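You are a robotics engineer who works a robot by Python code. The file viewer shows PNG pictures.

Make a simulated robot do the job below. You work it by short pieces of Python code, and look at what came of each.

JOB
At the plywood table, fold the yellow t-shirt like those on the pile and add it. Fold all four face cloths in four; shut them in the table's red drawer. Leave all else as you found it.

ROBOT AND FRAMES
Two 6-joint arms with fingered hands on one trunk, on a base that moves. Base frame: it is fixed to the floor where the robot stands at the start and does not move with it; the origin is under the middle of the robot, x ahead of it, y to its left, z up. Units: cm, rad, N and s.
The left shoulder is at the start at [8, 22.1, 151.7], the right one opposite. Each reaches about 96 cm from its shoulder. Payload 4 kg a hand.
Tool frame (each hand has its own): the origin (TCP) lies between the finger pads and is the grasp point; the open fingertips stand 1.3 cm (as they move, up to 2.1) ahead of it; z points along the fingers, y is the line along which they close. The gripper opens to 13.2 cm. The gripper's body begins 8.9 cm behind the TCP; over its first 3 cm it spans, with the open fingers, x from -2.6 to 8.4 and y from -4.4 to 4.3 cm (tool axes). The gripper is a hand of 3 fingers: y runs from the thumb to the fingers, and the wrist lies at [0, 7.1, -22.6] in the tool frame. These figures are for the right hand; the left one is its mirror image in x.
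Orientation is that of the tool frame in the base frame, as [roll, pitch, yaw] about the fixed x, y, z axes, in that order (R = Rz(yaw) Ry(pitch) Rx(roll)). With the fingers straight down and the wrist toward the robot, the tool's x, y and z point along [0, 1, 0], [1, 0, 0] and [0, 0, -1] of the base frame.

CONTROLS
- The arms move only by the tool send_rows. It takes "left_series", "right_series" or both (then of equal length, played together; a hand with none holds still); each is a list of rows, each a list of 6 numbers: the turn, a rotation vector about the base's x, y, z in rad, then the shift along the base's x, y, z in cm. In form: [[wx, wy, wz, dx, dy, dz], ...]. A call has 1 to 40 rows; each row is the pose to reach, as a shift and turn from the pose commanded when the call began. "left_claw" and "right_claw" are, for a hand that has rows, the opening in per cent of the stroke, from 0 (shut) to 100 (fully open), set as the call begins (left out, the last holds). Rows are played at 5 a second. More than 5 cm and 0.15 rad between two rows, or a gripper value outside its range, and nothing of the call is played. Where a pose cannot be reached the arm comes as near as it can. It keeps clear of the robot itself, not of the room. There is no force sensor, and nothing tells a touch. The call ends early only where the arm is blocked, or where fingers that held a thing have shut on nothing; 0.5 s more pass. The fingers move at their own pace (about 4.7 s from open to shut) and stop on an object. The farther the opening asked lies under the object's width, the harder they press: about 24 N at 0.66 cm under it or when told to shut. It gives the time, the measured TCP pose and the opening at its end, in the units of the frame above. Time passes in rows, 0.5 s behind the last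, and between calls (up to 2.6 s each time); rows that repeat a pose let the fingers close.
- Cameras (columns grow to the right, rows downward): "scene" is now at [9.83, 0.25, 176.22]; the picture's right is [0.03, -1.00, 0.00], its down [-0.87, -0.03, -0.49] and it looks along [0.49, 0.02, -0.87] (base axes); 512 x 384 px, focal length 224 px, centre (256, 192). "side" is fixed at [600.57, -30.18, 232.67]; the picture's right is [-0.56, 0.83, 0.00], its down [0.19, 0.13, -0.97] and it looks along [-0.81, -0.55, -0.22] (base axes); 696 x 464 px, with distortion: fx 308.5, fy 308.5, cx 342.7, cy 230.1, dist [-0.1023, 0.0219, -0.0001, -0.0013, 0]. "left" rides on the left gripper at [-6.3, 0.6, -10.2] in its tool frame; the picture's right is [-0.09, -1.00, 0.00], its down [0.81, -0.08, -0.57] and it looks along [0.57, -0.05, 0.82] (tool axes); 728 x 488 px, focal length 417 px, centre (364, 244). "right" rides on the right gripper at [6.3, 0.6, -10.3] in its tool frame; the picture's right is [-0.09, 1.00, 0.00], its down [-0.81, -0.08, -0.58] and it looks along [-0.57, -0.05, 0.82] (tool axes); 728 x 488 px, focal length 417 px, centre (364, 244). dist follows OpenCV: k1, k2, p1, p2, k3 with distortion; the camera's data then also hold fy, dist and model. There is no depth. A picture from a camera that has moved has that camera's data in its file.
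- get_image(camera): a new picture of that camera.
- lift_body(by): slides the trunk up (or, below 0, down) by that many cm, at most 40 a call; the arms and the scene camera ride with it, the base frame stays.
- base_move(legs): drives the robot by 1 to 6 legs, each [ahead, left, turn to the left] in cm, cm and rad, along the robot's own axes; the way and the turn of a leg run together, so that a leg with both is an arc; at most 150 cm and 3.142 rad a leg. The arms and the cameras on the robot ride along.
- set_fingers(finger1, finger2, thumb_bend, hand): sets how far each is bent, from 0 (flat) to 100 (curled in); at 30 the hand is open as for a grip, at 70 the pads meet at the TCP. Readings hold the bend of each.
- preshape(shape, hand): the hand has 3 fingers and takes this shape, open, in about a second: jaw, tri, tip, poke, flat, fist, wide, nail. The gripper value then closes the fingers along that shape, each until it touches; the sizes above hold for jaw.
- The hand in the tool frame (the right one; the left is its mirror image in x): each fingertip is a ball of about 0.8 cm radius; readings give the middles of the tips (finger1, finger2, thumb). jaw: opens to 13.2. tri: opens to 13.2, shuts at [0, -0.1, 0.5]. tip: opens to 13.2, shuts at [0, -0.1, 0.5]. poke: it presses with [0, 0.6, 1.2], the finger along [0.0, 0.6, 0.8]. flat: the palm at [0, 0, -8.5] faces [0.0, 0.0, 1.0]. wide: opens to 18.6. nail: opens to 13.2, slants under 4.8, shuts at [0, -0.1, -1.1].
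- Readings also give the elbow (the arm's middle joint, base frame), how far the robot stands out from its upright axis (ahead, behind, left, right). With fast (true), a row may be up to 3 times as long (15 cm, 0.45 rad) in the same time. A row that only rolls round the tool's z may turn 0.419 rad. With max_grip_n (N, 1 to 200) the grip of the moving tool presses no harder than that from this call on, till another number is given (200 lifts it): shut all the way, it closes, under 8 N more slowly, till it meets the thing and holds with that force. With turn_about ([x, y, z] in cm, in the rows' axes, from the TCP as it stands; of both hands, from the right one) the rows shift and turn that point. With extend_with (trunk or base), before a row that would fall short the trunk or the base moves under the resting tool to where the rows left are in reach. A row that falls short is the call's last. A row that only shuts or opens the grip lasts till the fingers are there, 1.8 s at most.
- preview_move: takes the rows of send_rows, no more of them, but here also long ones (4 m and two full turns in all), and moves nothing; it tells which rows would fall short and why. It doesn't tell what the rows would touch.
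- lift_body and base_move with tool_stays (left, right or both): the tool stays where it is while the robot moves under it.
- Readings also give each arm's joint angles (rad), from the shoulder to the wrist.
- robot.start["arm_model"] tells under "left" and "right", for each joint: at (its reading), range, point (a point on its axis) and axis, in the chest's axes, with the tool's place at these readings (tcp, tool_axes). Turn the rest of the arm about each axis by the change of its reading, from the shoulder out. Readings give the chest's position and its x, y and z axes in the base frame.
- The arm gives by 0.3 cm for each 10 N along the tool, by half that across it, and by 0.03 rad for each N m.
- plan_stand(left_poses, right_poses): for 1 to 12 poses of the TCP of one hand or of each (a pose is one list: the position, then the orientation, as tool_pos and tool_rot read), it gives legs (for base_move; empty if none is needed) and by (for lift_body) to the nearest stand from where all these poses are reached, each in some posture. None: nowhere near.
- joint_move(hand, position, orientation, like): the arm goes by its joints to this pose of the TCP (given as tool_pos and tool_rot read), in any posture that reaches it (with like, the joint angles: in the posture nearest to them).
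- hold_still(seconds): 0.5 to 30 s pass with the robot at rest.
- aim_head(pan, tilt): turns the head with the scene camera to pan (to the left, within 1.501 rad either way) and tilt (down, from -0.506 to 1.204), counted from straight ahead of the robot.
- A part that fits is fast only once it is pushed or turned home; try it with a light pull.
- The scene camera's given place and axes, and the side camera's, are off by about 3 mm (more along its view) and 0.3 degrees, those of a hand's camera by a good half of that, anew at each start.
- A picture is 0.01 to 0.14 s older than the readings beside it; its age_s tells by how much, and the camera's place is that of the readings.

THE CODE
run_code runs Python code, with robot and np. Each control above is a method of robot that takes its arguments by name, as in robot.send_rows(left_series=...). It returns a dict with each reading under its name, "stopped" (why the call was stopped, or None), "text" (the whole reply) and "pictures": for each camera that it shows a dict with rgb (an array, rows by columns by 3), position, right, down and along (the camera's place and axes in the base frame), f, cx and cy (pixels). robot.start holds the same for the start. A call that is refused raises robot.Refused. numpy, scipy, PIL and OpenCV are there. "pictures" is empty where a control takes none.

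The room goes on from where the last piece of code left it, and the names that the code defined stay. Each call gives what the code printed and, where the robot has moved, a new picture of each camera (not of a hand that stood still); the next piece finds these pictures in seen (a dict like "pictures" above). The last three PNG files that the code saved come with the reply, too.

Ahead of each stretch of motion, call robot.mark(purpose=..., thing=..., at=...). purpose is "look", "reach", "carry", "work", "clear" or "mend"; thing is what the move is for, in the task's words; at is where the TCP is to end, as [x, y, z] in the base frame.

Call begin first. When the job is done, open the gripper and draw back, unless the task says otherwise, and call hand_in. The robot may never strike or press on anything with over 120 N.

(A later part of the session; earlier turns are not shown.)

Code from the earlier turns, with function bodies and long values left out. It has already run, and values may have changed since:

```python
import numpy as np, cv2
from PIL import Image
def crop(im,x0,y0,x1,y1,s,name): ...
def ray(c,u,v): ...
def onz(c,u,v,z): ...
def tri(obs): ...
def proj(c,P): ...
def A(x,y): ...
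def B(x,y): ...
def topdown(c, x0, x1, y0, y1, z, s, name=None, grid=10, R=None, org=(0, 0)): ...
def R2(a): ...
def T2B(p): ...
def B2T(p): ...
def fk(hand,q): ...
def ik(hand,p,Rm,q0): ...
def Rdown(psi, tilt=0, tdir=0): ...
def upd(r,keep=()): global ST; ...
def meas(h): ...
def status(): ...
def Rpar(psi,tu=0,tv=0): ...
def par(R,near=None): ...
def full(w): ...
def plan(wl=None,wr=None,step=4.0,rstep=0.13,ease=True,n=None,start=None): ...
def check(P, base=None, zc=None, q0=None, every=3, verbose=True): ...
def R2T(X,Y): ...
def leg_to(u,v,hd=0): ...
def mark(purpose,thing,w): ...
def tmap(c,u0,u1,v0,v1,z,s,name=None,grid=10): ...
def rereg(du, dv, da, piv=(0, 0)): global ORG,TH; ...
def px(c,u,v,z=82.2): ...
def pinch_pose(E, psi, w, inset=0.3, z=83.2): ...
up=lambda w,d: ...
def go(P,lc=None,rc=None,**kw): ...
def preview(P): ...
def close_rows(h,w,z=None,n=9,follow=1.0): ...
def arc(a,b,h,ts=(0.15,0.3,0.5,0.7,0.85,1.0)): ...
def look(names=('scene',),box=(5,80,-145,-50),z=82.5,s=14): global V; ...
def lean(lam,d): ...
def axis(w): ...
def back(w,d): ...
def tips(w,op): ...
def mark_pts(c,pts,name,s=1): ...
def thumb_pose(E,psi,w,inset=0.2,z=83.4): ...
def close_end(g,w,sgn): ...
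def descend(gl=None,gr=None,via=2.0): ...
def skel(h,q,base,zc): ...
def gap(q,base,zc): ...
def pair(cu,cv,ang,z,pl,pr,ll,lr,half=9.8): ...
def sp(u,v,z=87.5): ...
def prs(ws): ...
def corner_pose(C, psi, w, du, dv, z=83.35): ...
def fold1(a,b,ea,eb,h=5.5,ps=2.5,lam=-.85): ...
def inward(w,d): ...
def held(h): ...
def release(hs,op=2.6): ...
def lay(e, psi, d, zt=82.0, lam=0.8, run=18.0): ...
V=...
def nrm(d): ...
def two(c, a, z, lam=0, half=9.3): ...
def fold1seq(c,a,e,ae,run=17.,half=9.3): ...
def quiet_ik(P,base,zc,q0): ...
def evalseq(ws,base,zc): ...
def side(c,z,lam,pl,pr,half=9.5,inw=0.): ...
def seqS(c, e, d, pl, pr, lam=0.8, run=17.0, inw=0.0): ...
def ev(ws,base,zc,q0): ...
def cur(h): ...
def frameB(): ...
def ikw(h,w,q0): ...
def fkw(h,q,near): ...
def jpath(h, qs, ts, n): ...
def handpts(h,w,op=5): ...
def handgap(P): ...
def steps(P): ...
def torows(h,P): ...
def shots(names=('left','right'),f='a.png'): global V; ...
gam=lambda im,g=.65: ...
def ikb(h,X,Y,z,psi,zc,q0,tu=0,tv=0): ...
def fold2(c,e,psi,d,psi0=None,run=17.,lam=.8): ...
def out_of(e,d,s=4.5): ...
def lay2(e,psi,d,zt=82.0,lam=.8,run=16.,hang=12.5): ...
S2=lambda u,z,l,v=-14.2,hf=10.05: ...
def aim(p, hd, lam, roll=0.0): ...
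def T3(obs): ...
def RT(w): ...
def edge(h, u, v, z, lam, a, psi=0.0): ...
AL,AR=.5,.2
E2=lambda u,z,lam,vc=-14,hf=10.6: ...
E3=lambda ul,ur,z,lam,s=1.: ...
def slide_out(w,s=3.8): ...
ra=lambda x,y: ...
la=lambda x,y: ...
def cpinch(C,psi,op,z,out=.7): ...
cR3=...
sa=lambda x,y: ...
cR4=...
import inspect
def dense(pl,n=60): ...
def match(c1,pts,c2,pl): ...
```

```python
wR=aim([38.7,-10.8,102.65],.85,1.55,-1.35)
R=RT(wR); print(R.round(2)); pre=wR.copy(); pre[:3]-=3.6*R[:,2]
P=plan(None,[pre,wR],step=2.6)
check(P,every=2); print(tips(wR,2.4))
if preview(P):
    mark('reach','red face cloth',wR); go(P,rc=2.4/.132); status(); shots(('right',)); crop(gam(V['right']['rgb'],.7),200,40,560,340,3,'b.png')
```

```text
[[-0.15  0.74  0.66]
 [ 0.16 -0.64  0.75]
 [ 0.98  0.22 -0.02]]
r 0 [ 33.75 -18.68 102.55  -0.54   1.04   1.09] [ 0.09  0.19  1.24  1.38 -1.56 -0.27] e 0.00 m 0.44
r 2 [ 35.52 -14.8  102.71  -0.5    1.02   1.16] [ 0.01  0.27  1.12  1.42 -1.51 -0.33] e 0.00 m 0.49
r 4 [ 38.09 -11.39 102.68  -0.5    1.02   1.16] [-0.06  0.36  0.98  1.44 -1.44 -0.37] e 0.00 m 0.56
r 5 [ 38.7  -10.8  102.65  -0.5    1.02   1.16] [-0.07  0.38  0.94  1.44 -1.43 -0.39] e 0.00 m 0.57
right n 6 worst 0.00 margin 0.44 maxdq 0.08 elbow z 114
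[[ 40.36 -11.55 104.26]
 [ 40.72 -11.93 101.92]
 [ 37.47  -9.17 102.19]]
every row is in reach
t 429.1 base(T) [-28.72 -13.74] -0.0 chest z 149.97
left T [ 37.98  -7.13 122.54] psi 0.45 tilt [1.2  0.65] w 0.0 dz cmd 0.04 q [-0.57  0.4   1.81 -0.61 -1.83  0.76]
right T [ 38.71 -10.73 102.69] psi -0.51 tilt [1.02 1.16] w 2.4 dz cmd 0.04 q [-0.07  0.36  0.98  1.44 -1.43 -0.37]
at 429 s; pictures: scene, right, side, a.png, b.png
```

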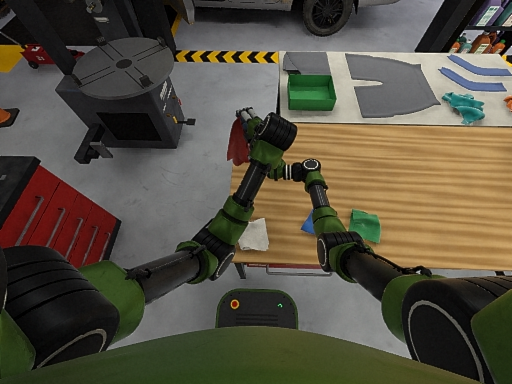

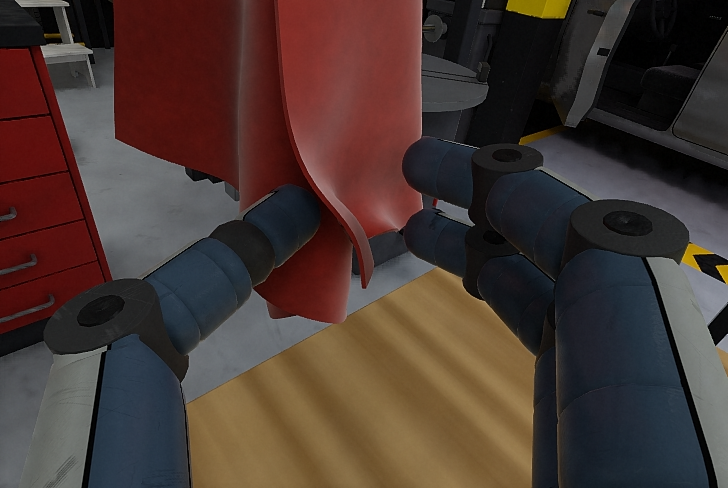

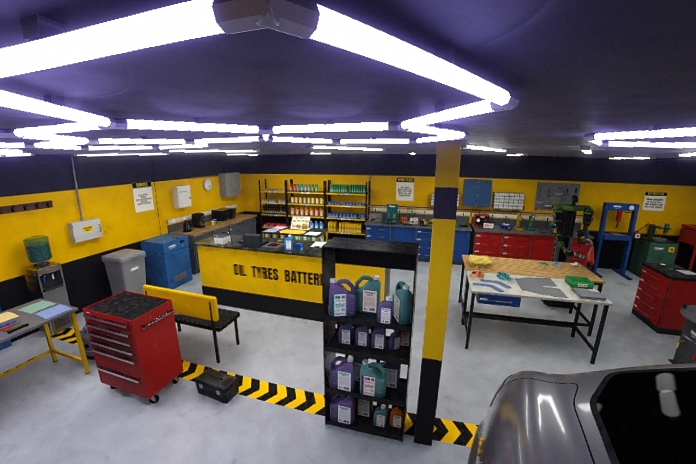

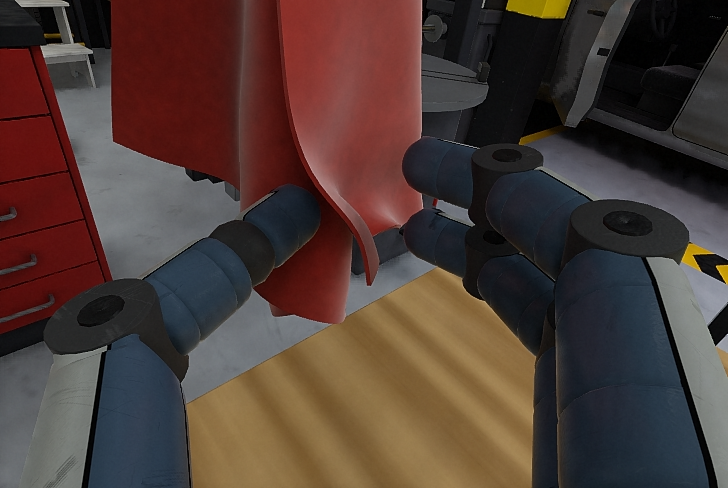

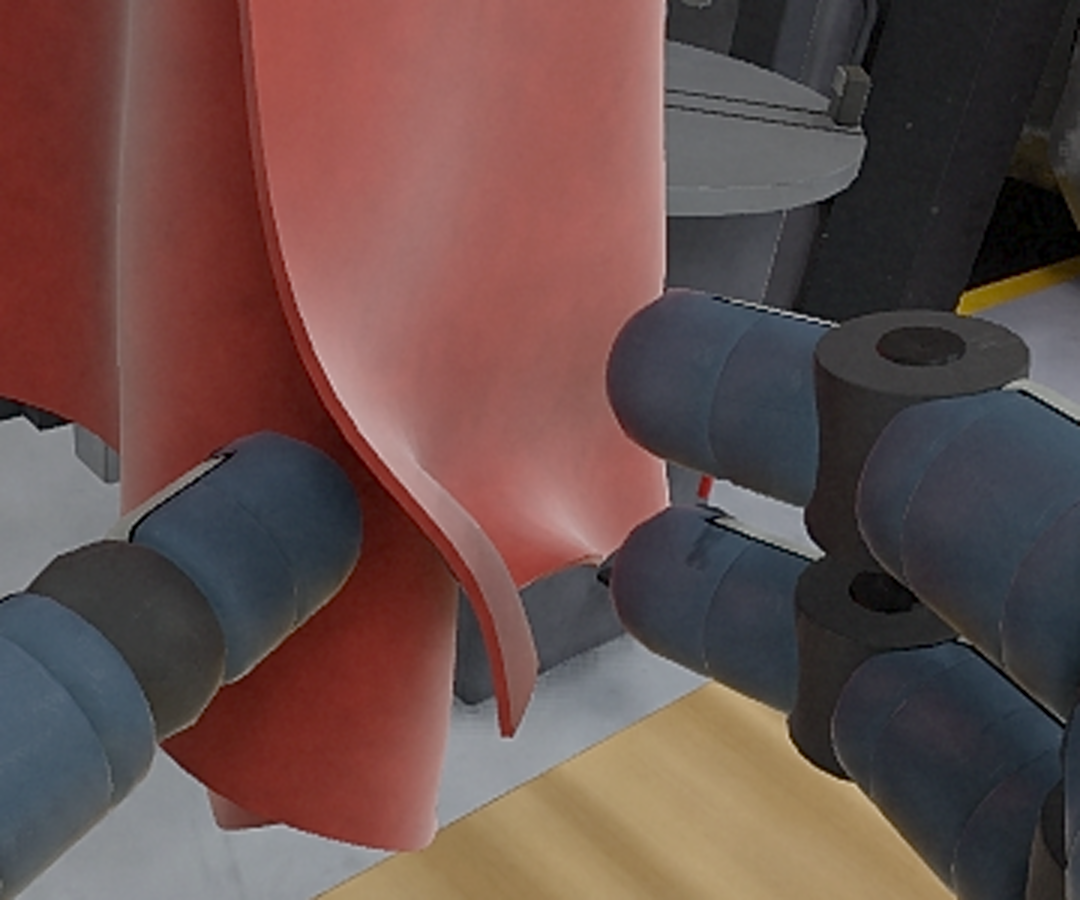

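```python
r=go({'right':np.array([cur('right')])},rc=0); status(); print(held('right'),held('left'))
shots(('right',)); crop(gam(V['right']['rgb'],.7),200,40,560,340,3,'b.png')
print(AL,AR); print(E2(20,110,1.2))
```

```text
t 432.9 base(T) [-28.72 -13.74] -0.0 chest z 149.97
left T [ 38.    -7.12 122.53] psi 0.45 tilt [1.2  0.65] w 0.0 dz cmd 0.03 q [-0.57  0.4   1.81 -0.61 -1.83  0.76]
right T [ 38.73 -10.75 102.7 ] psi -0.51 tilt [1.02 1.16] w 0.0 dz cmd 0.05 q [-0.07  0.36  0.98  1.44 -1.43 -0.37]
[-0.03 -0.13] [-0.18 -0.2 ]
0.5 0.2
(array([ 20.  ,  -3.4 , 110.  ,  -0.35,   1.08,  -0.63]), array([ 20.  , -24.6 , 110.  ,   0.14,   1.18,   0.26]))
at 433 s; pictures: scene, right, side, a.png, b.png
```

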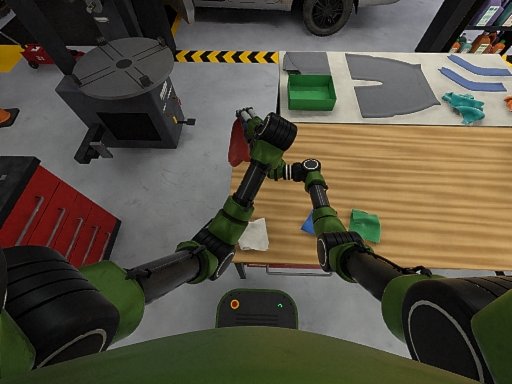

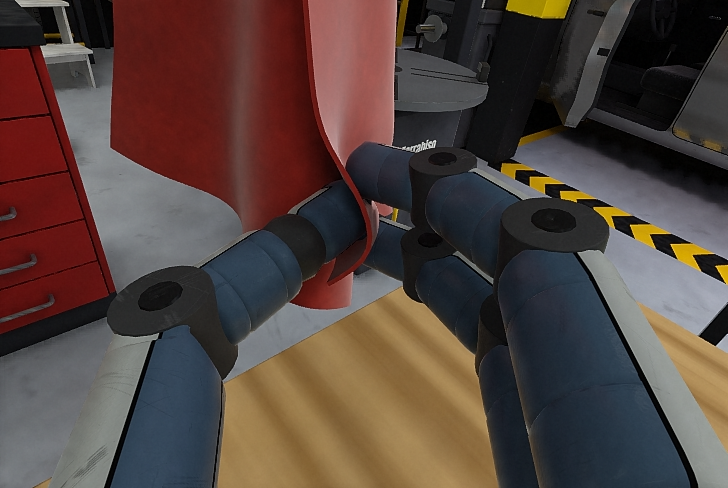

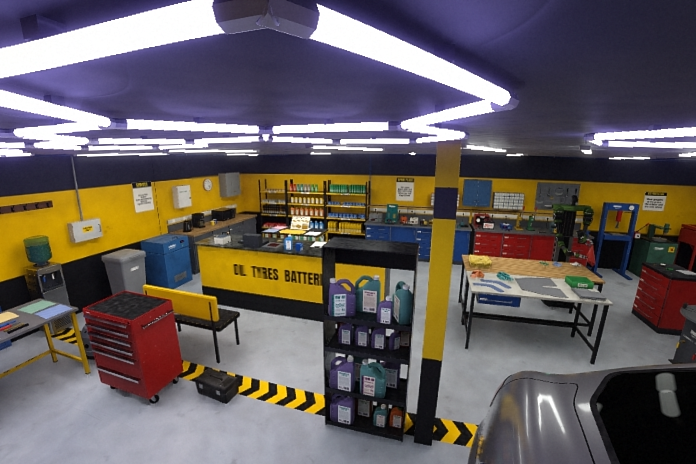

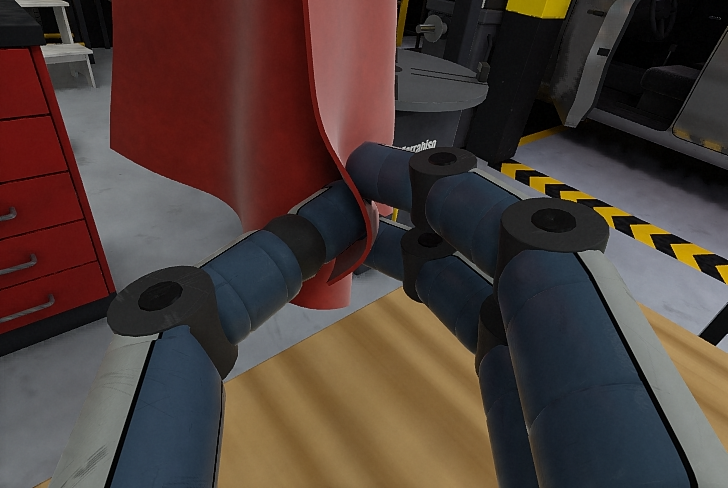

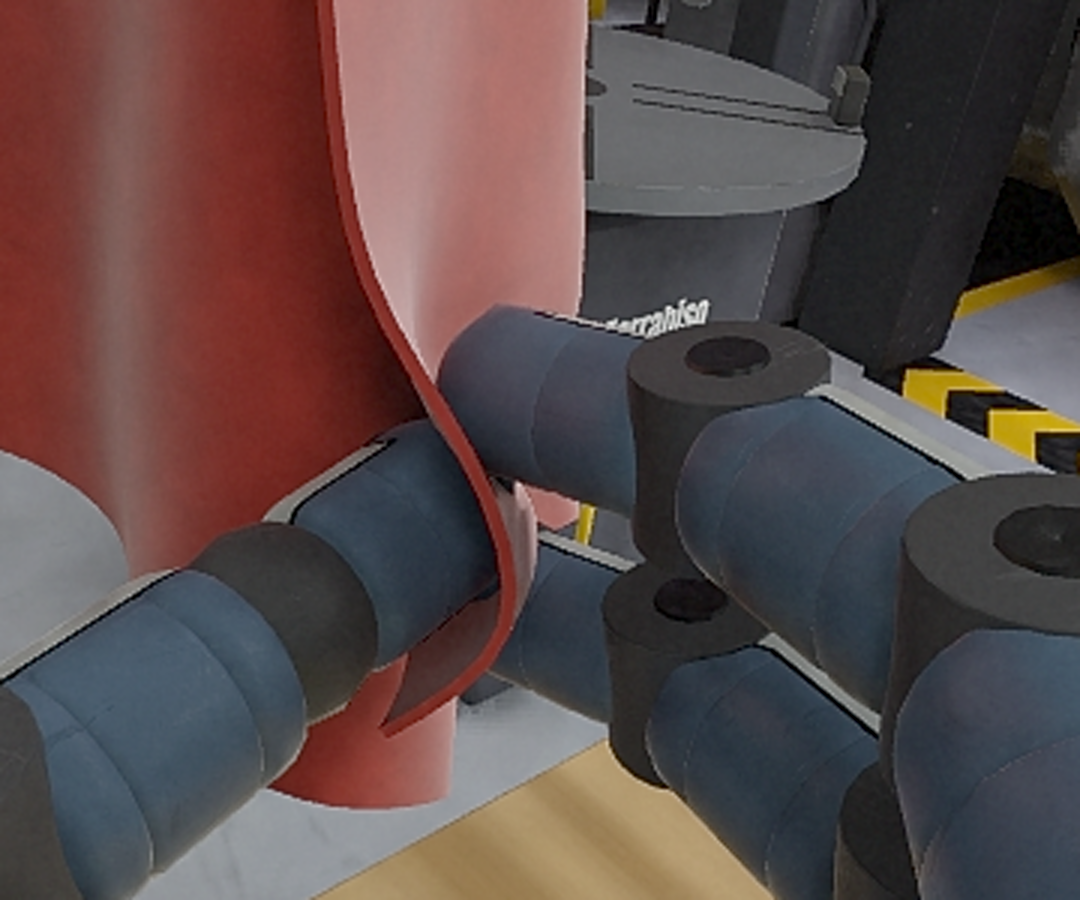

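```python
status()
AL,AR=.6,.05
l0,r0=cur('left'),cur('right'); l1,r1=E2(26,110,1.2,hf=10.5)
m0=(l0[:3]+r0[:3])/2; m1=(l1[:3]+r1[:3])/2; d0=l0[:3]-r0[:3]; D0=np.linalg.norm(d0); ph0=np.arctan2(d0[2],d0[1])
WL,WR=[],[]
for s in (.25,.5,.75,1.):
    m=m0+(m1-m0)*s; ph=ph0*(1-s); D=D0+(21.0-D0)*s**2
    d=np.array([d0[0]*(1-s),D*np.cos(ph),D*np.sin(ph)])
    WL.append(np.r_[m+d/2,l0[3:]+(l1[3:]-l0[3:])*s]); WR.append(np.r_[m-d/2,r0[3:]+(r1[3:]-r0[3:])*s])
P=plan(WL,WR,step=2.5,rstep=.11)
check(P,every=3); print(np.linalg.norm(P['left'][:,:3]-P['right'][:,:3],axis=1).round(1)); print(handgap(P)); preview(P)
```

```text
t 432.9 base(T) [-28.72 -13.74] -0.0 chest z 149.97
left T [ 38.    -7.12 122.53] psi 0.45 tilt [1.2  0.65] w 0.0 dz cmd 0.03 q [-0.57  0.4   1.81 -0.61 -1.83  0.76]
right T [ 38.73 -10.75 102.7 ] psi -0.51 tilt [1.02 1.16] w 0.0 dz cmd 0.05 q [-0.07  0.36  0.98  1.44 -1.43 -0.37]
l 0 [ 37.75  -6.81 122.38   0.43   1.19   0.62] [-0.55  0.39  1.82 -0.58 -1.83  0.74] e 0.00 m 0.18
l 3 [ 35.75  -5.45 121.19   0.29   1.16   0.39] [-0.48  0.32  1.98 -0.41 -1.9   0.57] e 0.00 m 0.11
l 6 [ 33.5   -4.19 119.34   0.12   1.13   0.13] [-0.37  0.23  2.11 -0.2  -1.93  0.38] e 0.00 m 0.08
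l 9 [ 31.25  -3.38 116.95  -0.04   1.1   -0.14] [-0.25  0.12  2.18  0.01 -1.89  0.18] e 0.00 m 0.11
l 12 [ 29.    -3.01 114.14  -0.2    1.06  -0.4 ] [-0.12  0.01  2.2   0.21 -1.8  -0.05] e 0.00 m 0.21
l 15 [ 26.75  -3.28 111.08  -0.36   1.03  -0.66] [-0.   -0.09  2.16  0.4  -1.66 -0.32] e 0.00 m 0.35
l 17 [ 26.    -3.5  110.    -0.42   1.02  -0.75] [ 0.03 -0.12  2.13  0.46 -1.61 -0.42] e 0.00 m 0.40
left n 18 worst 0.00 margin 0.08 maxdq 0.10 elbow z 112
r 0 [ 38.44 -11.2  102.66  -0.49   1.03   1.14] [-0.07  0.36  0.99  1.41 -1.42 -0.36] e 0.00 m 0.58
r 3 [ 36.32 -14.26 103.01  -0.4    1.06   0.96] [-0.05  0.2   1.34  1.18 -1.38 -0.2 ] e 0.00 m 0.63
r 6 [ 33.94 -17.42 103.86  -0.3    1.09   0.75] [-0.05  0.07  1.64  0.9  -1.37 -0.06] e 0.00 m 0.64
r 9 [ 31.56 -20.18 105.3   -0.2    1.12   0.55] [-0.09 -0.03  1.87  0.61 -1.39  0.05] e 0.00 m 0.62
r 12 [ 29.17 -22.44 107.15  -0.1    1.15   0.34] [-0.17 -0.1   2.05  0.31 -1.44  0.16] e 0.00 m 0.52
r 15 [ 26.79 -24.08 109.24   0.     1.19   0.13] [-0.3  -0.15  2.18 -0.02 -1.52  0.25] e 0.00 m 0.39
r 17 [ 26.   -24.5  110.     0.03   1.2    0.06] [-0.35 -0.16  2.21 -0.13 -1.56  0.27] e 0.00 m 0.36
right n 18 worst 0.00 margin 0.36 maxdq 0.13 elbow z 112
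[20.2 20.2 20.2 20.2 20.3 20.3 20.4 20.4 20.4 20.5 20.5 20.6 20.7 20.7 20.8 20.9 21.  21. ]
[13.4  13.7  14.15 14.6  15.06 15.16 15.08 15.02 14.98 14.98 15.03 15.11 15.21 15.33 15.5  15.71 15.88 15.97]
every row is in reach
at 434 s; pictures: scene, side
```

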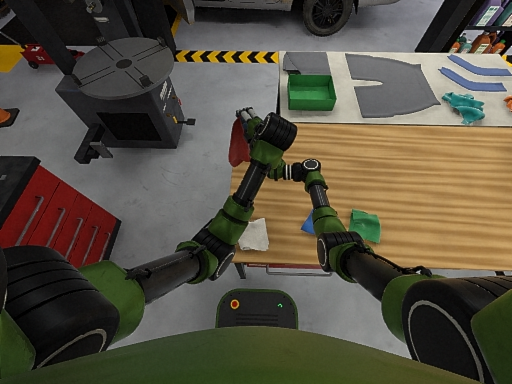

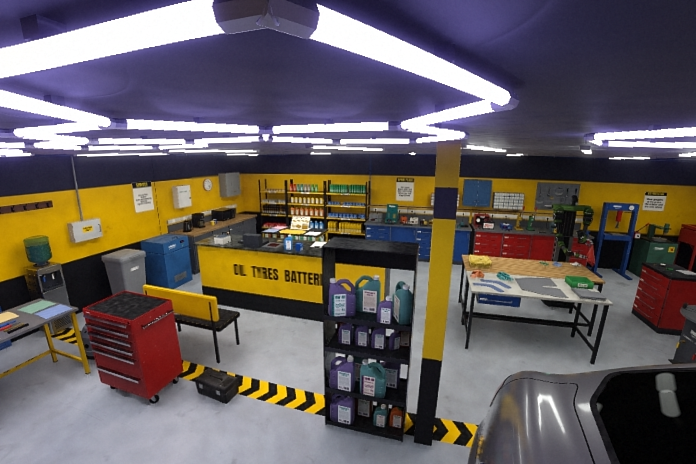

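```python
mark('work','red face cloth',WL[-1]); go(P); status(); print(held('right'),held('left'))
shots(('left','right')); crop(V['scene']['rgb'],176,110,336,250,6,'b.png')
```

```text
t 439.1 base(T) [-28.72 -13.74] -0.0 chest z 149.97
left T [ 25.96  -3.54 110.06] psi -0.42 tilt [ 1.02 -0.75] w 0.0 dz cmd 0.06 q [ 0.02 -0.12  2.14  0.46 -1.61 -0.42]
right T [ 26.03 -24.46 110.04] psi 0.03 tilt [1.2  0.07] w 0.0 dz cmd 0.04 q [-0.35 -0.16  2.21 -0.13 -1.57  0.28]
[-0.13 -0.36] [-0.18 -0.16]
at 439 s; pictures: scene, right, left, side, a.png, b.png
```

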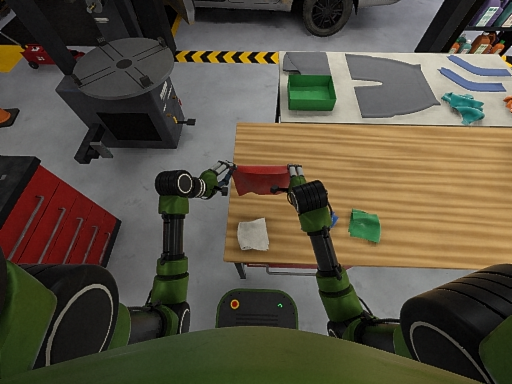

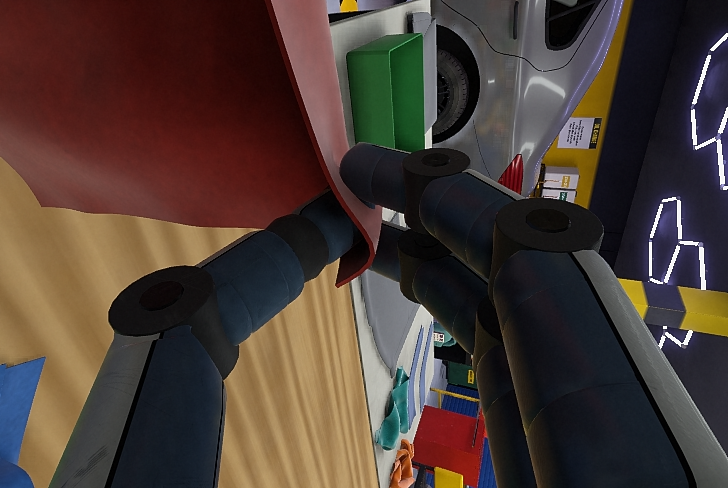

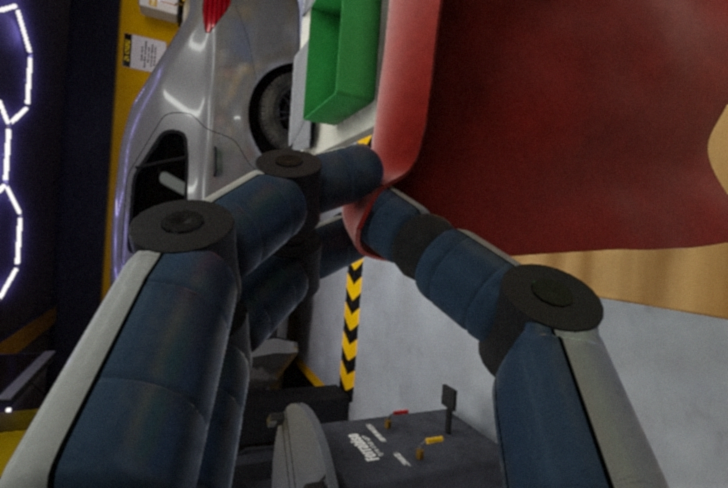

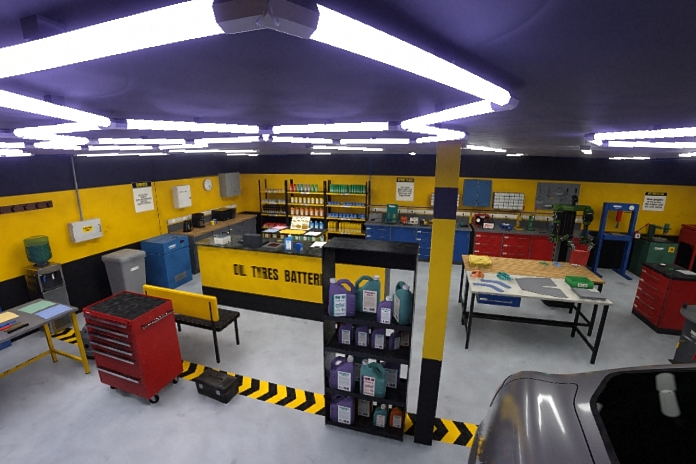

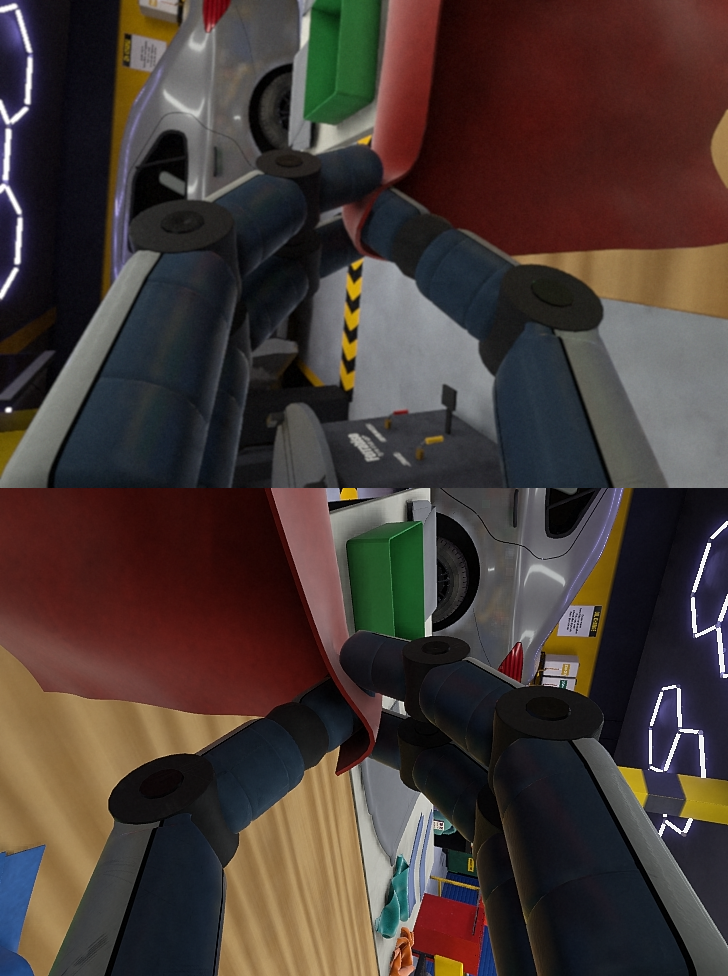

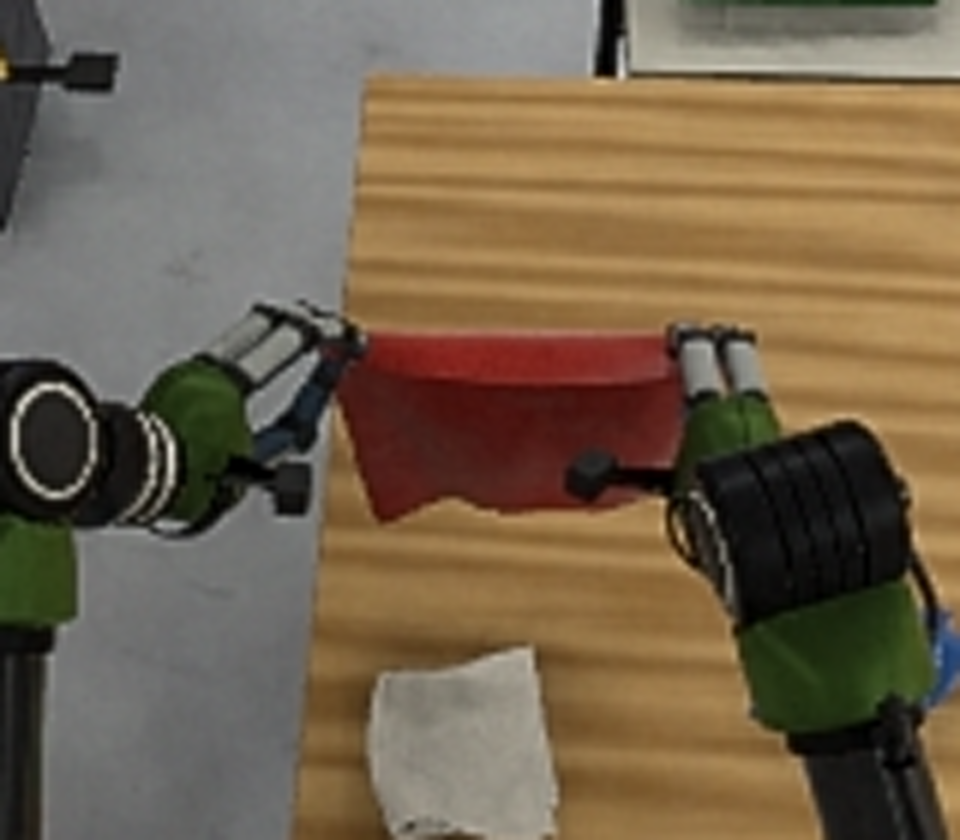

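```python
print(px(V['scene'],239.7,196.8,88.3), px(V['right'],43,206,88.3))
Ws=[E2(u,z,l,hf=10.5) for u,z,l in ((27.5,105.3,1.15),(32.5,101.3,1.1),(39,97.3,1.05),(44,94.3,1.0))]
P=plan([w[0] for w in Ws],[w[1] for w in Ws],step=2.6)
check(P,every=4)
if preview(P):
    mark('work','red face cloth',Ws[-1][0]); go(P); status(); print(held('right'),held('left'))
    shots(('left','right')); tmap(V['scene'],10,55,-40,10,82.3,16,'b.png',5)
```

```text
[26.64 -4.86 88.3 ] [ 29.39 -27.81  88.3 ]
l 0 [ 26.11  -3.5  109.18  -0.41   1.01  -0.75] [ 0.03 -0.12  2.11  0.46 -1.6  -0.43] e 0.00 m 0.41
l 4 [ 31.27  -3.5  102.11  -0.38   0.95  -0.73] [ 0.02  0.01  1.79  0.46 -1.5  -0.47] e 0.00 m 0.50
l 8 [39.73 -3.5  96.86 -0.35  0.9  -0.71] [ 0.02  0.27  1.34  0.46 -1.39 -0.52] e 0.00 m 0.62
l 11 [44.   -3.5  94.3  -0.33  0.86 -0.7 ] [ 0.02  0.43  1.03  0.47 -1.3  -0.57] e 0.00 m 0.71
left n 12 worst 0.00 margin 0.41 maxdq 0.14 elbow z 112
r 0 [ 26.11 -24.5  109.18   0.03   1.19   0.06] [-0.34 -0.16  2.19 -0.12 -1.55  0.28] e 0.00 m 0.38
r 4 [ 31.27 -24.5  102.11   0.03   1.11   0.06] [-0.28 -0.04  1.89 -0.08 -1.45  0.24] e 0.00 m 0.55
r 8 [ 39.73 -24.5   96.86   0.03   1.04   0.06] [-0.23  0.2   1.49 -0.04 -1.34  0.19] e 0.00 m 0.66
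r 11 [ 44.   -24.5   94.3    0.03   1.     0.06] [-0.2   0.35  1.23 -0.02 -1.27  0.17] e 0.00 m 0.73
right n 12 worst 0.00 margin 0.38 maxdq 0.12 elbow z 112
every row is in reach
t 443.0 base(T) [-28.72 -13.74] -0.0 chest z 149.97
left T [43.99 -3.54 94.34] psi -0.34 tilt [ 0.86 -0.7 ] w 0.0 dz cmd 0.04 q [ 0.02  0.42  1.06  0.47 -1.31 -0.57]
right T [ 44.01 -24.44  94.31] psi 0.02 tilt [1.   0.06] w 0.0 dz cmd 0.01 q [-0.2   0.33  1.26 -0.02 -1.28  0.17]
[-0.13 -0.36] [-0.18 -0.16]
at 443 s; pictures: scene, right, left, side, a.png, b.png
```

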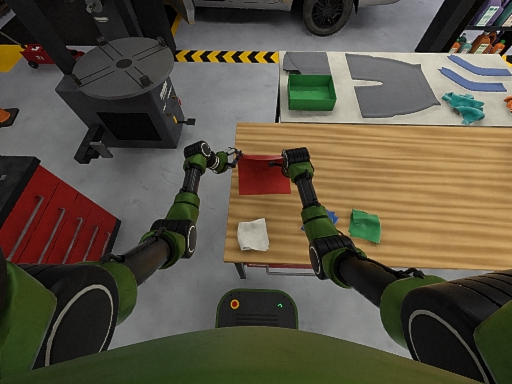

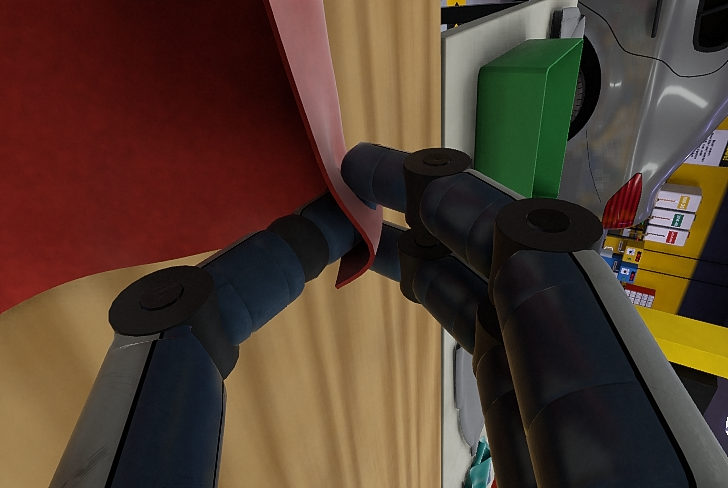

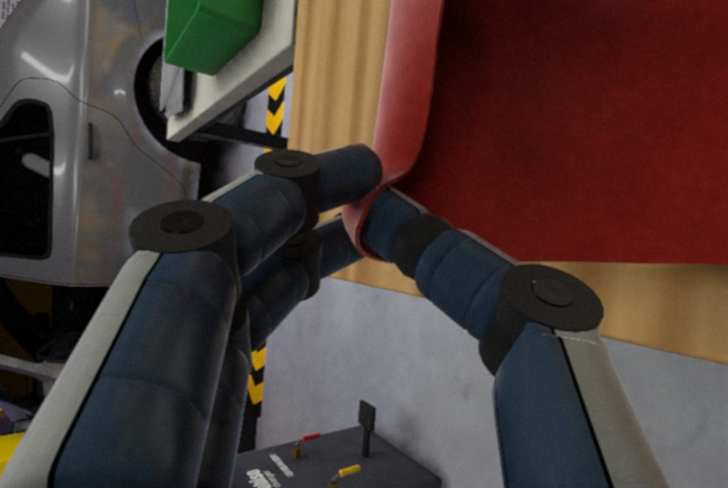

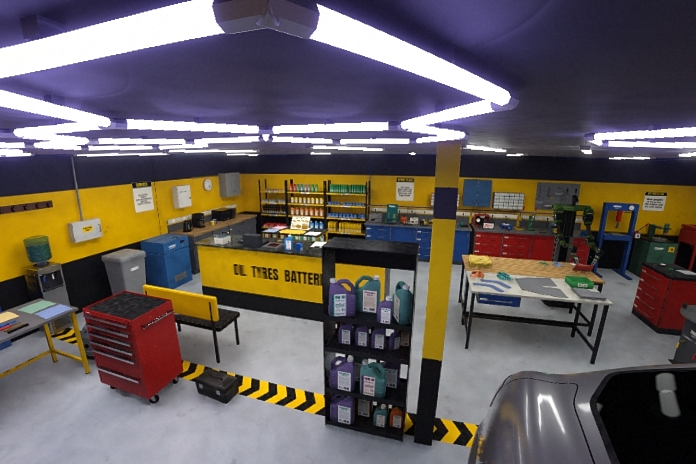

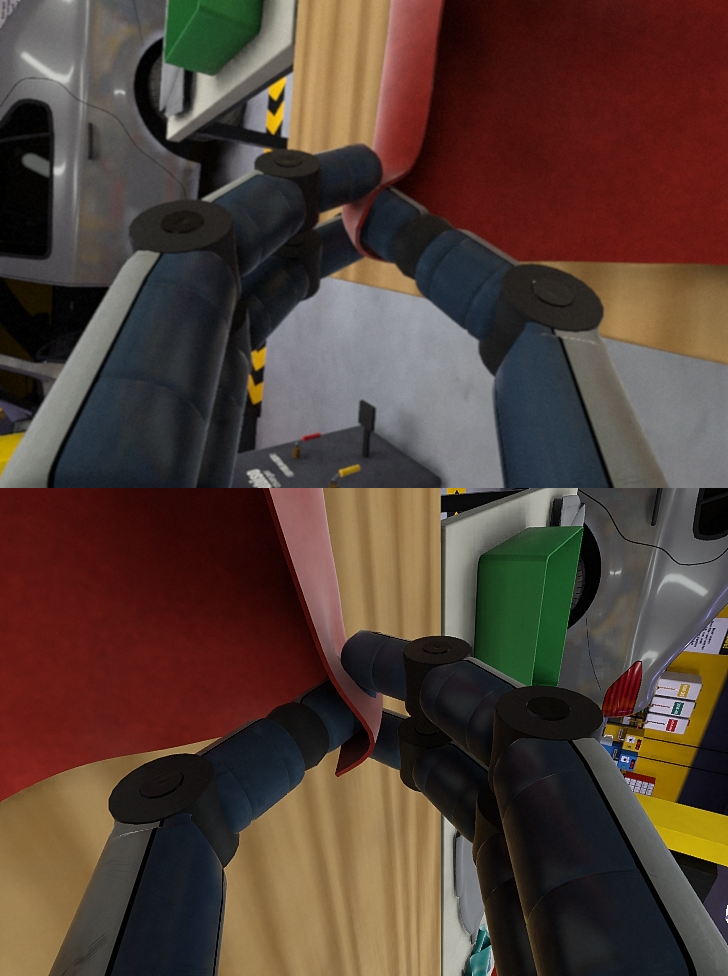

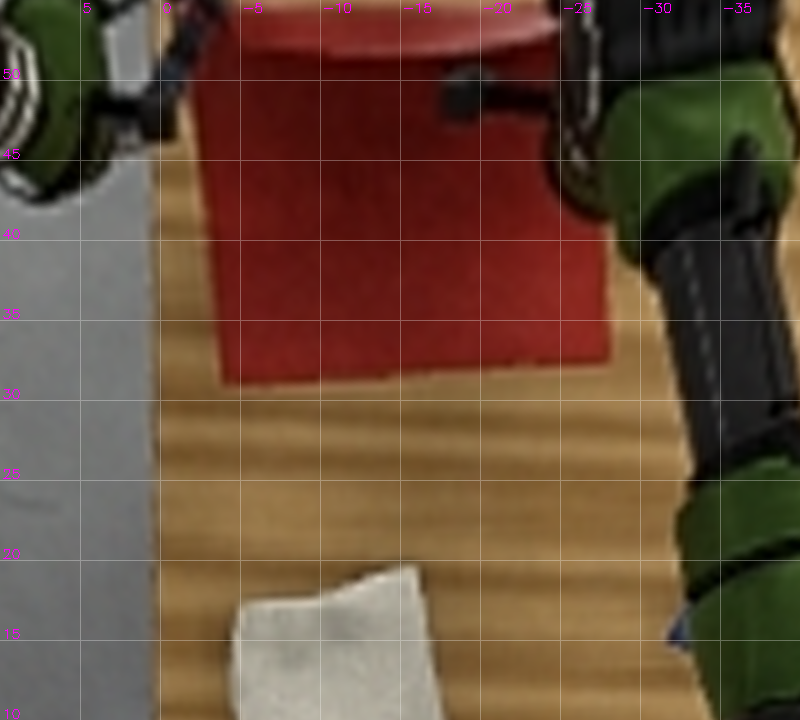

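```python
def E4(u,z,lam,s): return (edge('left',u-.6*s,-3.5-1.4*s,z,lam,AL),edge('right',u+.6*s,-24.5-1.4*s,z,lam,AR))
Ws=[E4(*a) for a in ((40.5,92.3,1.0,.5),(36.6,89,.98,.9),(34.2,86.7,.95,1))]
P=plan([w[0] for w in Ws],[w[1] for w in Ws],step=2.2)
check(P,every=4)
for h,w in zip(('left','right'),Ws[-1]):
    pass
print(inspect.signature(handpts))
if preview(P):
    mark('work','red face cloth',Ws[-1][0]); go(P); status(); print(held('right'),held('left'))
    shots(('left','right')); tmap(V['scene'],10,55,-40,10,82.3,16,'b.png',5)
```

```text
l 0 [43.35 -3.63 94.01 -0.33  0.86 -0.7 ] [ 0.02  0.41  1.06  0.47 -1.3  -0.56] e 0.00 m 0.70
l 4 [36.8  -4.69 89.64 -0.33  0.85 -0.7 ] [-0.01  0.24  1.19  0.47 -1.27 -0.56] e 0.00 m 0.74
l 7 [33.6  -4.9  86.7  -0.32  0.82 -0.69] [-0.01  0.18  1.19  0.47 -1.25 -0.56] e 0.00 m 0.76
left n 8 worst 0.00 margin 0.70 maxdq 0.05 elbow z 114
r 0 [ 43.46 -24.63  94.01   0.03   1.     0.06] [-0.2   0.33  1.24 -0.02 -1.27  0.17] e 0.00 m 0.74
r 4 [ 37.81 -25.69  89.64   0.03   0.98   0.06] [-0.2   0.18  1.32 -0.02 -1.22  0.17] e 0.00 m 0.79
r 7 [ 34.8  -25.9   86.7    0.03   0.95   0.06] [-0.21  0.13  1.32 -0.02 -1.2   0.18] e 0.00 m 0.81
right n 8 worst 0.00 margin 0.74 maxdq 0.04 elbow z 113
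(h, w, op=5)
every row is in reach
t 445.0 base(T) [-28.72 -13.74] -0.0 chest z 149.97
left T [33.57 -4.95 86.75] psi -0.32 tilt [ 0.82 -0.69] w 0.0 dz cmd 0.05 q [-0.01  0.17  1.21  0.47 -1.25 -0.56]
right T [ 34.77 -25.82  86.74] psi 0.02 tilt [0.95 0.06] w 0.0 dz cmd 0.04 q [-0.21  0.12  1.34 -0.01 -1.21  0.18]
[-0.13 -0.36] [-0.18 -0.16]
at 445 s; pictures: scene, right, left, side, a.png, b.png
```

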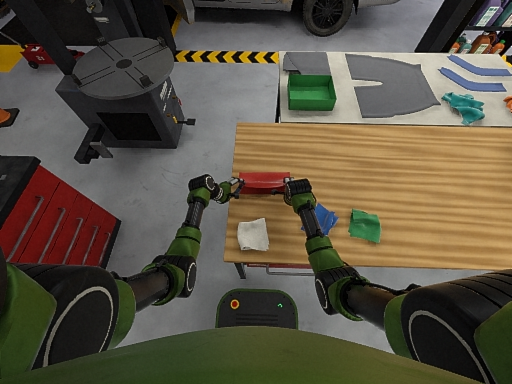

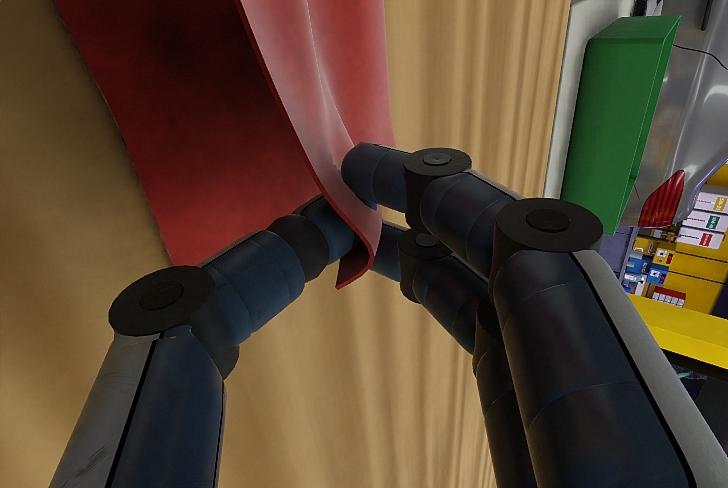

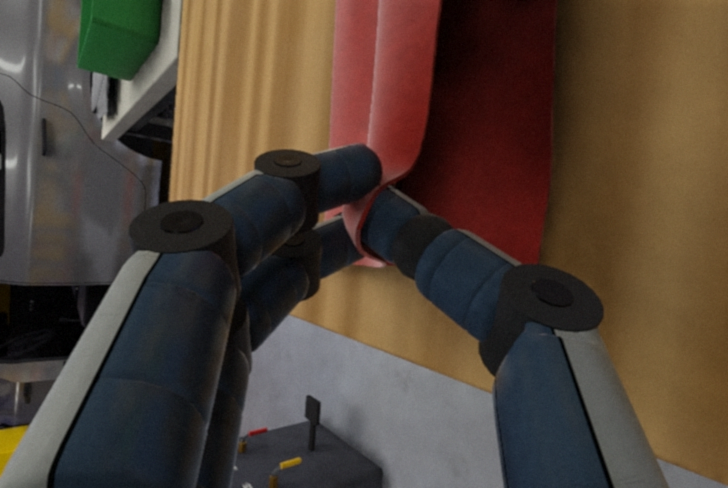

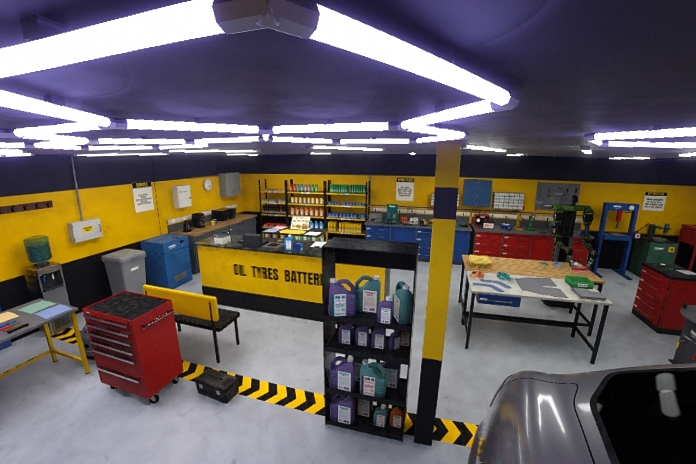

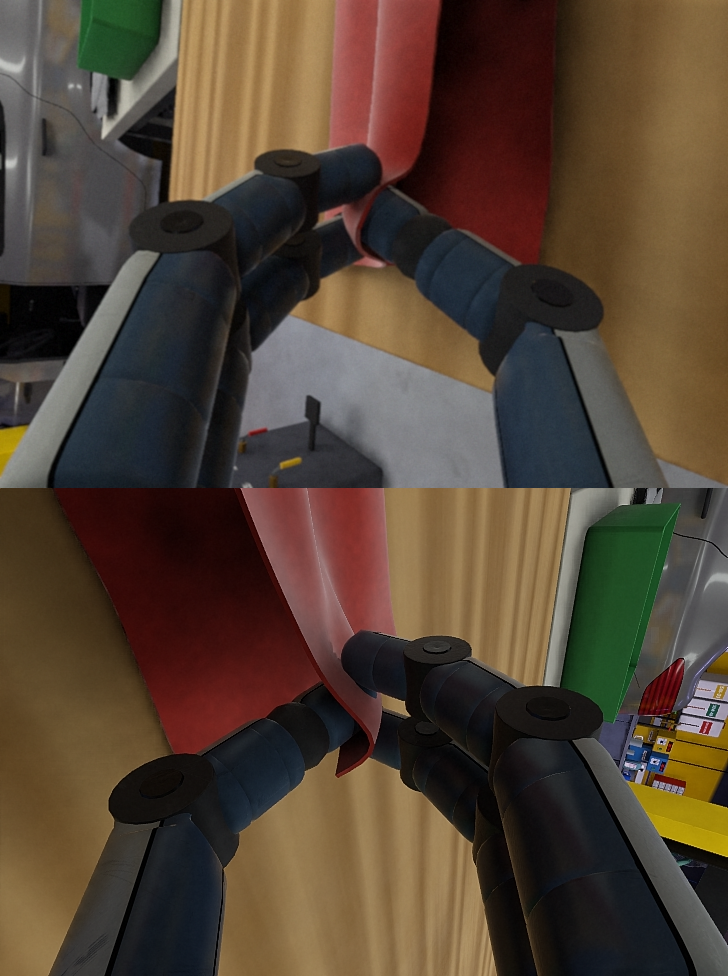

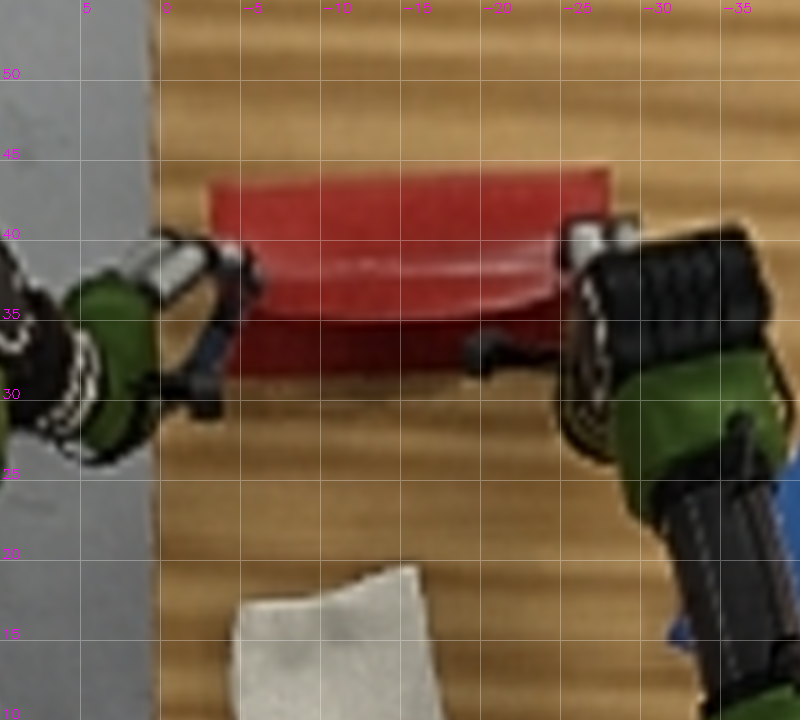

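```python
for p in ((556,10),(553,130),(542,260)): print('L bottom',px(V['left'],*p,82.2))
for p in ((172,262),(110,110),(58,5)): print('R bottom',px(V['right'],*p,82.2))
for z in (86,87):
    print(z,[px(V['left'],*p,z).round(1) for p in ((441,2),(431,120),(412,168))],[px(V['right'],*p,z).round(1) for p in ((240,2),(290,120),(330,200))])
    print('scene top edge mid',px(V['scene'],*proj(V['scene'],T2B([34.9,-13,82.3]))[:2],z))
for h in ('left','right'):
    w=cur(h).copy(); w[2]=85.2; print(h,handpts(h,w,2.2)[:,2].min(), tips(w,2.2))
```

```text
L bottom [ 30.87 -11.71  82.2 ]
L bottom [30.65 -8.04 82.2 ]
L bottom [30.66 -4.13 82.2 ]
R bottom [ 31.14 -26.46  82.2 ]
R bottom [ 31.17 -22.    82.2 ]
R bottom [ 31.01 -19.78  82.2 ]
86 [array([ 32. , -10.8,  86. ]), array([32. , -7.7, 86. ]), array([32.6, -6.4, 86. ])] [array([ 32.7, -20.1,  86. ]), array([ 33.4, -22.5,  86. ]), array([ 34.3, -25.1,  86. ])]
Traceback (most recent call last):
  File "code166", line 5, in <module>
    print('scene top edge mid',px(V['scene'],*proj(V['scene'],T2B([34.9,-13,82.3]))[:2],z))
                               ~~^^^^^^^^^^^^^^^^^^^^^^^^^^^^^^^^^^^^^^^^^^^^^^^^^^^^^^^^^
  File "code12", line 5, in px
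    def px(c,u,v,z=82.2): return B2T(onz(c,u,v,z))
                                     ~~~^^^^^^^^^
  File "code2", line 12, in onz
    o,d=ray(c,u,v); return o+d*(z-o[2])/d[2]
        ~~~^^^^^^^
  File "code2", line 9, in ray
    d=np.array(c['along'])+x*np.array(c['right'])+y*np.array(c['down'])
                           ~^~~~~~~~~~~~~~~~~~~~~
ValueError: operands could not be broadcast together with shapes (2,) (3,)
at 445 s; pictures: none, as the robot has not moved
```

```python
wl=cur('left').copy(); wr=cur('right').copy()
wl[:3]=[33.2,-5.0,85.4]; wr[:3]=[34.0,-26.0,85.4]
for h,w in (('left',wl),('right',wr)): print(h,np.array(handpts(h,w,2.2))[:,2].min(), tips(w,2.2))
sl,sr=slide_out(wl),slide_out(wr); print(sl,sr)
```

```text
left 83.25325755735408 [[35.22 -4.29 86.35]
 [34.12 -6.27 87.14]
 [32.35 -5.24 83.61]]
right 83.40134937140762 [[ 35.49 -24.78  86.73]
 [ 35.59 -27.17  86.66]
 [ 33.21 -25.98  83.57]]
[array([30.29, -2.55, 85.4 , -0.32,  0.82, -0.69]), array([29.14, -1.59, 89.4 , -0.32,  0.82, -0.69])] [array([ 30.21, -26.23,  85.4 ,   0.03,   0.95,   0.06]), array([ 28.71, -26.33,  89.4 ,   0.03,   0.95,   0.06])]
at 445 s; pictures: none, as the robot has not moved
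```

```python
P1=plan([wl],[wr],n=2,ease=False)
WL2=sl+[np.r_[25,2,95,-.25,.9,-.5],np.r_[20,6,100,-.1,1.05,-.2]]
WR2=sr+[np.r_[31,-23.5,94,-.7,.5,.2],np.r_[36.8,-16,92,-1.55,0,0]]
P2=plan(WL2,WR2,start={'left':wl,'right':wr},step=3.5,rstep=.12)
check(P2,every=2); print(handgap(P2)); steps(P2)
```

```text
l 0 [32.34 -4.28 85.4  -0.32  0.82 -0.69] [ 0.    0.16  1.18  0.48 -1.22 -0.59] e 0.00 m 0.78
l 2 [29.49 -1.88 87.9  -0.32  0.82 -0.69] [ 0.07  0.05  1.38  0.47 -1.34 -0.6 ] e 0.00 m 0.67
l 4 [27.62 -0.27 91.99 -0.31  0.83 -0.66] [ 0.1  -0.02  1.6   0.44 -1.46 -0.55] e 0.00 m 0.54
l 6 [26.73  0.51 93.13 -0.29  0.85 -0.61] [ 0.1  -0.06  1.68  0.41 -1.48 -0.51] e 0.00 m 0.53
l 8 [25.98  1.16 93.94 -0.27  0.87 -0.56] [ 0.09 -0.1   1.75  0.37 -1.49 -0.47] e 0.00 m 0.52
l 10 [25.11  1.91 94.87 -0.25  0.9  -0.51] [ 0.09 -0.14  1.82  0.34 -1.49 -0.43] e 0.00 m 0.52
l 12 [23.97  2.85 96.16 -0.23  0.93 -0.45] [ 0.09 -0.19  1.9   0.3  -1.5  -0.38] e 0.00 m 0.51
l 14 [22.82  3.78 97.38 -0.2   0.96 -0.38] [ 0.08 -0.23  1.98  0.26 -1.5  -0.33] e 0.00 m 0.51
l 16 [21.68  4.69 98.51 -0.16  0.99 -0.31] [ 0.08 -0.28  2.05  0.21 -1.48 -0.27] e 0.00 m 0.52
l 18 [20.56  5.57 99.53 -0.12  1.03 -0.24] [ 0.06 -0.33  2.11  0.17 -1.45 -0.21] e 0.00 m 0.45
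l 20 [ 20.     6.   100.    -0.1    1.05  -0.2 ] [ 0.06 -0.36  2.14  0.14 -1.44 -0.18] e 0.00 m 0.43
left n 21 worst 0.00 margin 0.43 maxdq 0.14 elbow z 112
r 0 [ 32.88 -26.07  85.4    0.03   0.95   0.06] [-0.22  0.09  1.34 -0.02 -1.17  0.18] e 0.00 m 0.84
r 2 [ 28.98 -26.31  87.94   0.03   0.95   0.06] [-0.23 -0.04  1.55 -0.02 -1.26  0.2 ] e 0.00 m 0.74
r 4 [ 29.05 -25.91  91.88  -0.1    0.87   0.09] [-0.19 -0.01  1.67  0.12 -1.46  0.23] e 0.00 m 0.55
r 6 [ 29.6  -25.23  93.06  -0.29   0.75   0.14] [-0.13  0.06  1.65  0.3  -1.6   0.33] e 0.00 m 0.41
r 8 [ 30.21 -24.49  93.71  -0.48   0.63   0.18] [-0.09  0.13  1.59  0.47 -1.69  0.49] e 0.00 m 0.32
r 10 [ 30.92 -23.61  94.    -0.68   0.51   0.2 ] [-0.07  0.2   1.5   0.62 -1.73  0.68] e 0.00 m 0.28
r 12 [ 31.87 -22.4   93.98  -0.88   0.39   0.19] [-0.08  0.28  1.4   0.71 -1.71  0.9 ] e 0.00 m 0.29
r 14 [ 33.07 -20.86  93.82  -1.07   0.28   0.16] [-0.1   0.36  1.29  0.77 -1.66  1.12] e 0.00 m 0.35
r 16 [ 34.46 -19.05  93.4   -1.27   0.16   0.11] [-0.14  0.45  1.14  0.77 -1.56  1.35] e 0.00 m 0.44
r 18 [ 36.   -17.05  92.58  -1.46   0.05   0.04] [-0.19  0.57  0.95  0.73 -1.44  1.55] e 0.00 m 0.57
r 20 [ 36.8  -16.    92.    -1.55  -0.    -0.  ] [-0.22  0.64  0.81  0.7  -1.36  1.65] e 0.00 m 0.65
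right n 21 worst 0.00 margin 0.28 maxdq 0.14 elbow z 112
[16.8  18.33 19.36 20.32 21.01 21.68 22.45 23.34 23.79 23.37 22.85 22.38 21.93 21.55 21.28 21.18 21.3  21.69 22.36 22.97 23.33]
left max step 3.24 cm 0.034 rad
right max step 3.04 cm 0.125 rad
at 445 s; pictures: none, as the robot has not moved
```

```python
mark('work','red face cloth',wl); go(P1); release(('left','right'),2.2)
mark('clear','red face cloth',sr[1]); go({h:A[:4] for h,A in P2.items()})
Pb={h:A[4:] for h,A in P2.items()}
if preview(Pb):
    mark('reach','red face cloth',WR2[-1]); go(Pb,lc=5/.132,rc=6.2/.132)
status(); look(('scene','right'),(20,55,-40,5),82.4,18)
```

```text
open [2.32, 2.32]
every row is in reach
t 452.4 base(T) [-28.72 -13.74] -0.0 chest z 149.97
left T [ 20.     5.97 100.02] psi -0.10 tilt [ 1.05 -0.2 ] w 4.94 dz cmd 0.02 q [ 0.05 -0.36  2.15  0.15 -1.43 -0.18]
right T [ 36.75 -15.93  92.02] psi -1.55 tilt [-0.  0.] w 6.1 dz cmd 0.02 q [-0.22  0.62  0.85  0.7  -1.37  1.66]
at 452 s; pictures: scene, right, left, side, a.png, b.png
```

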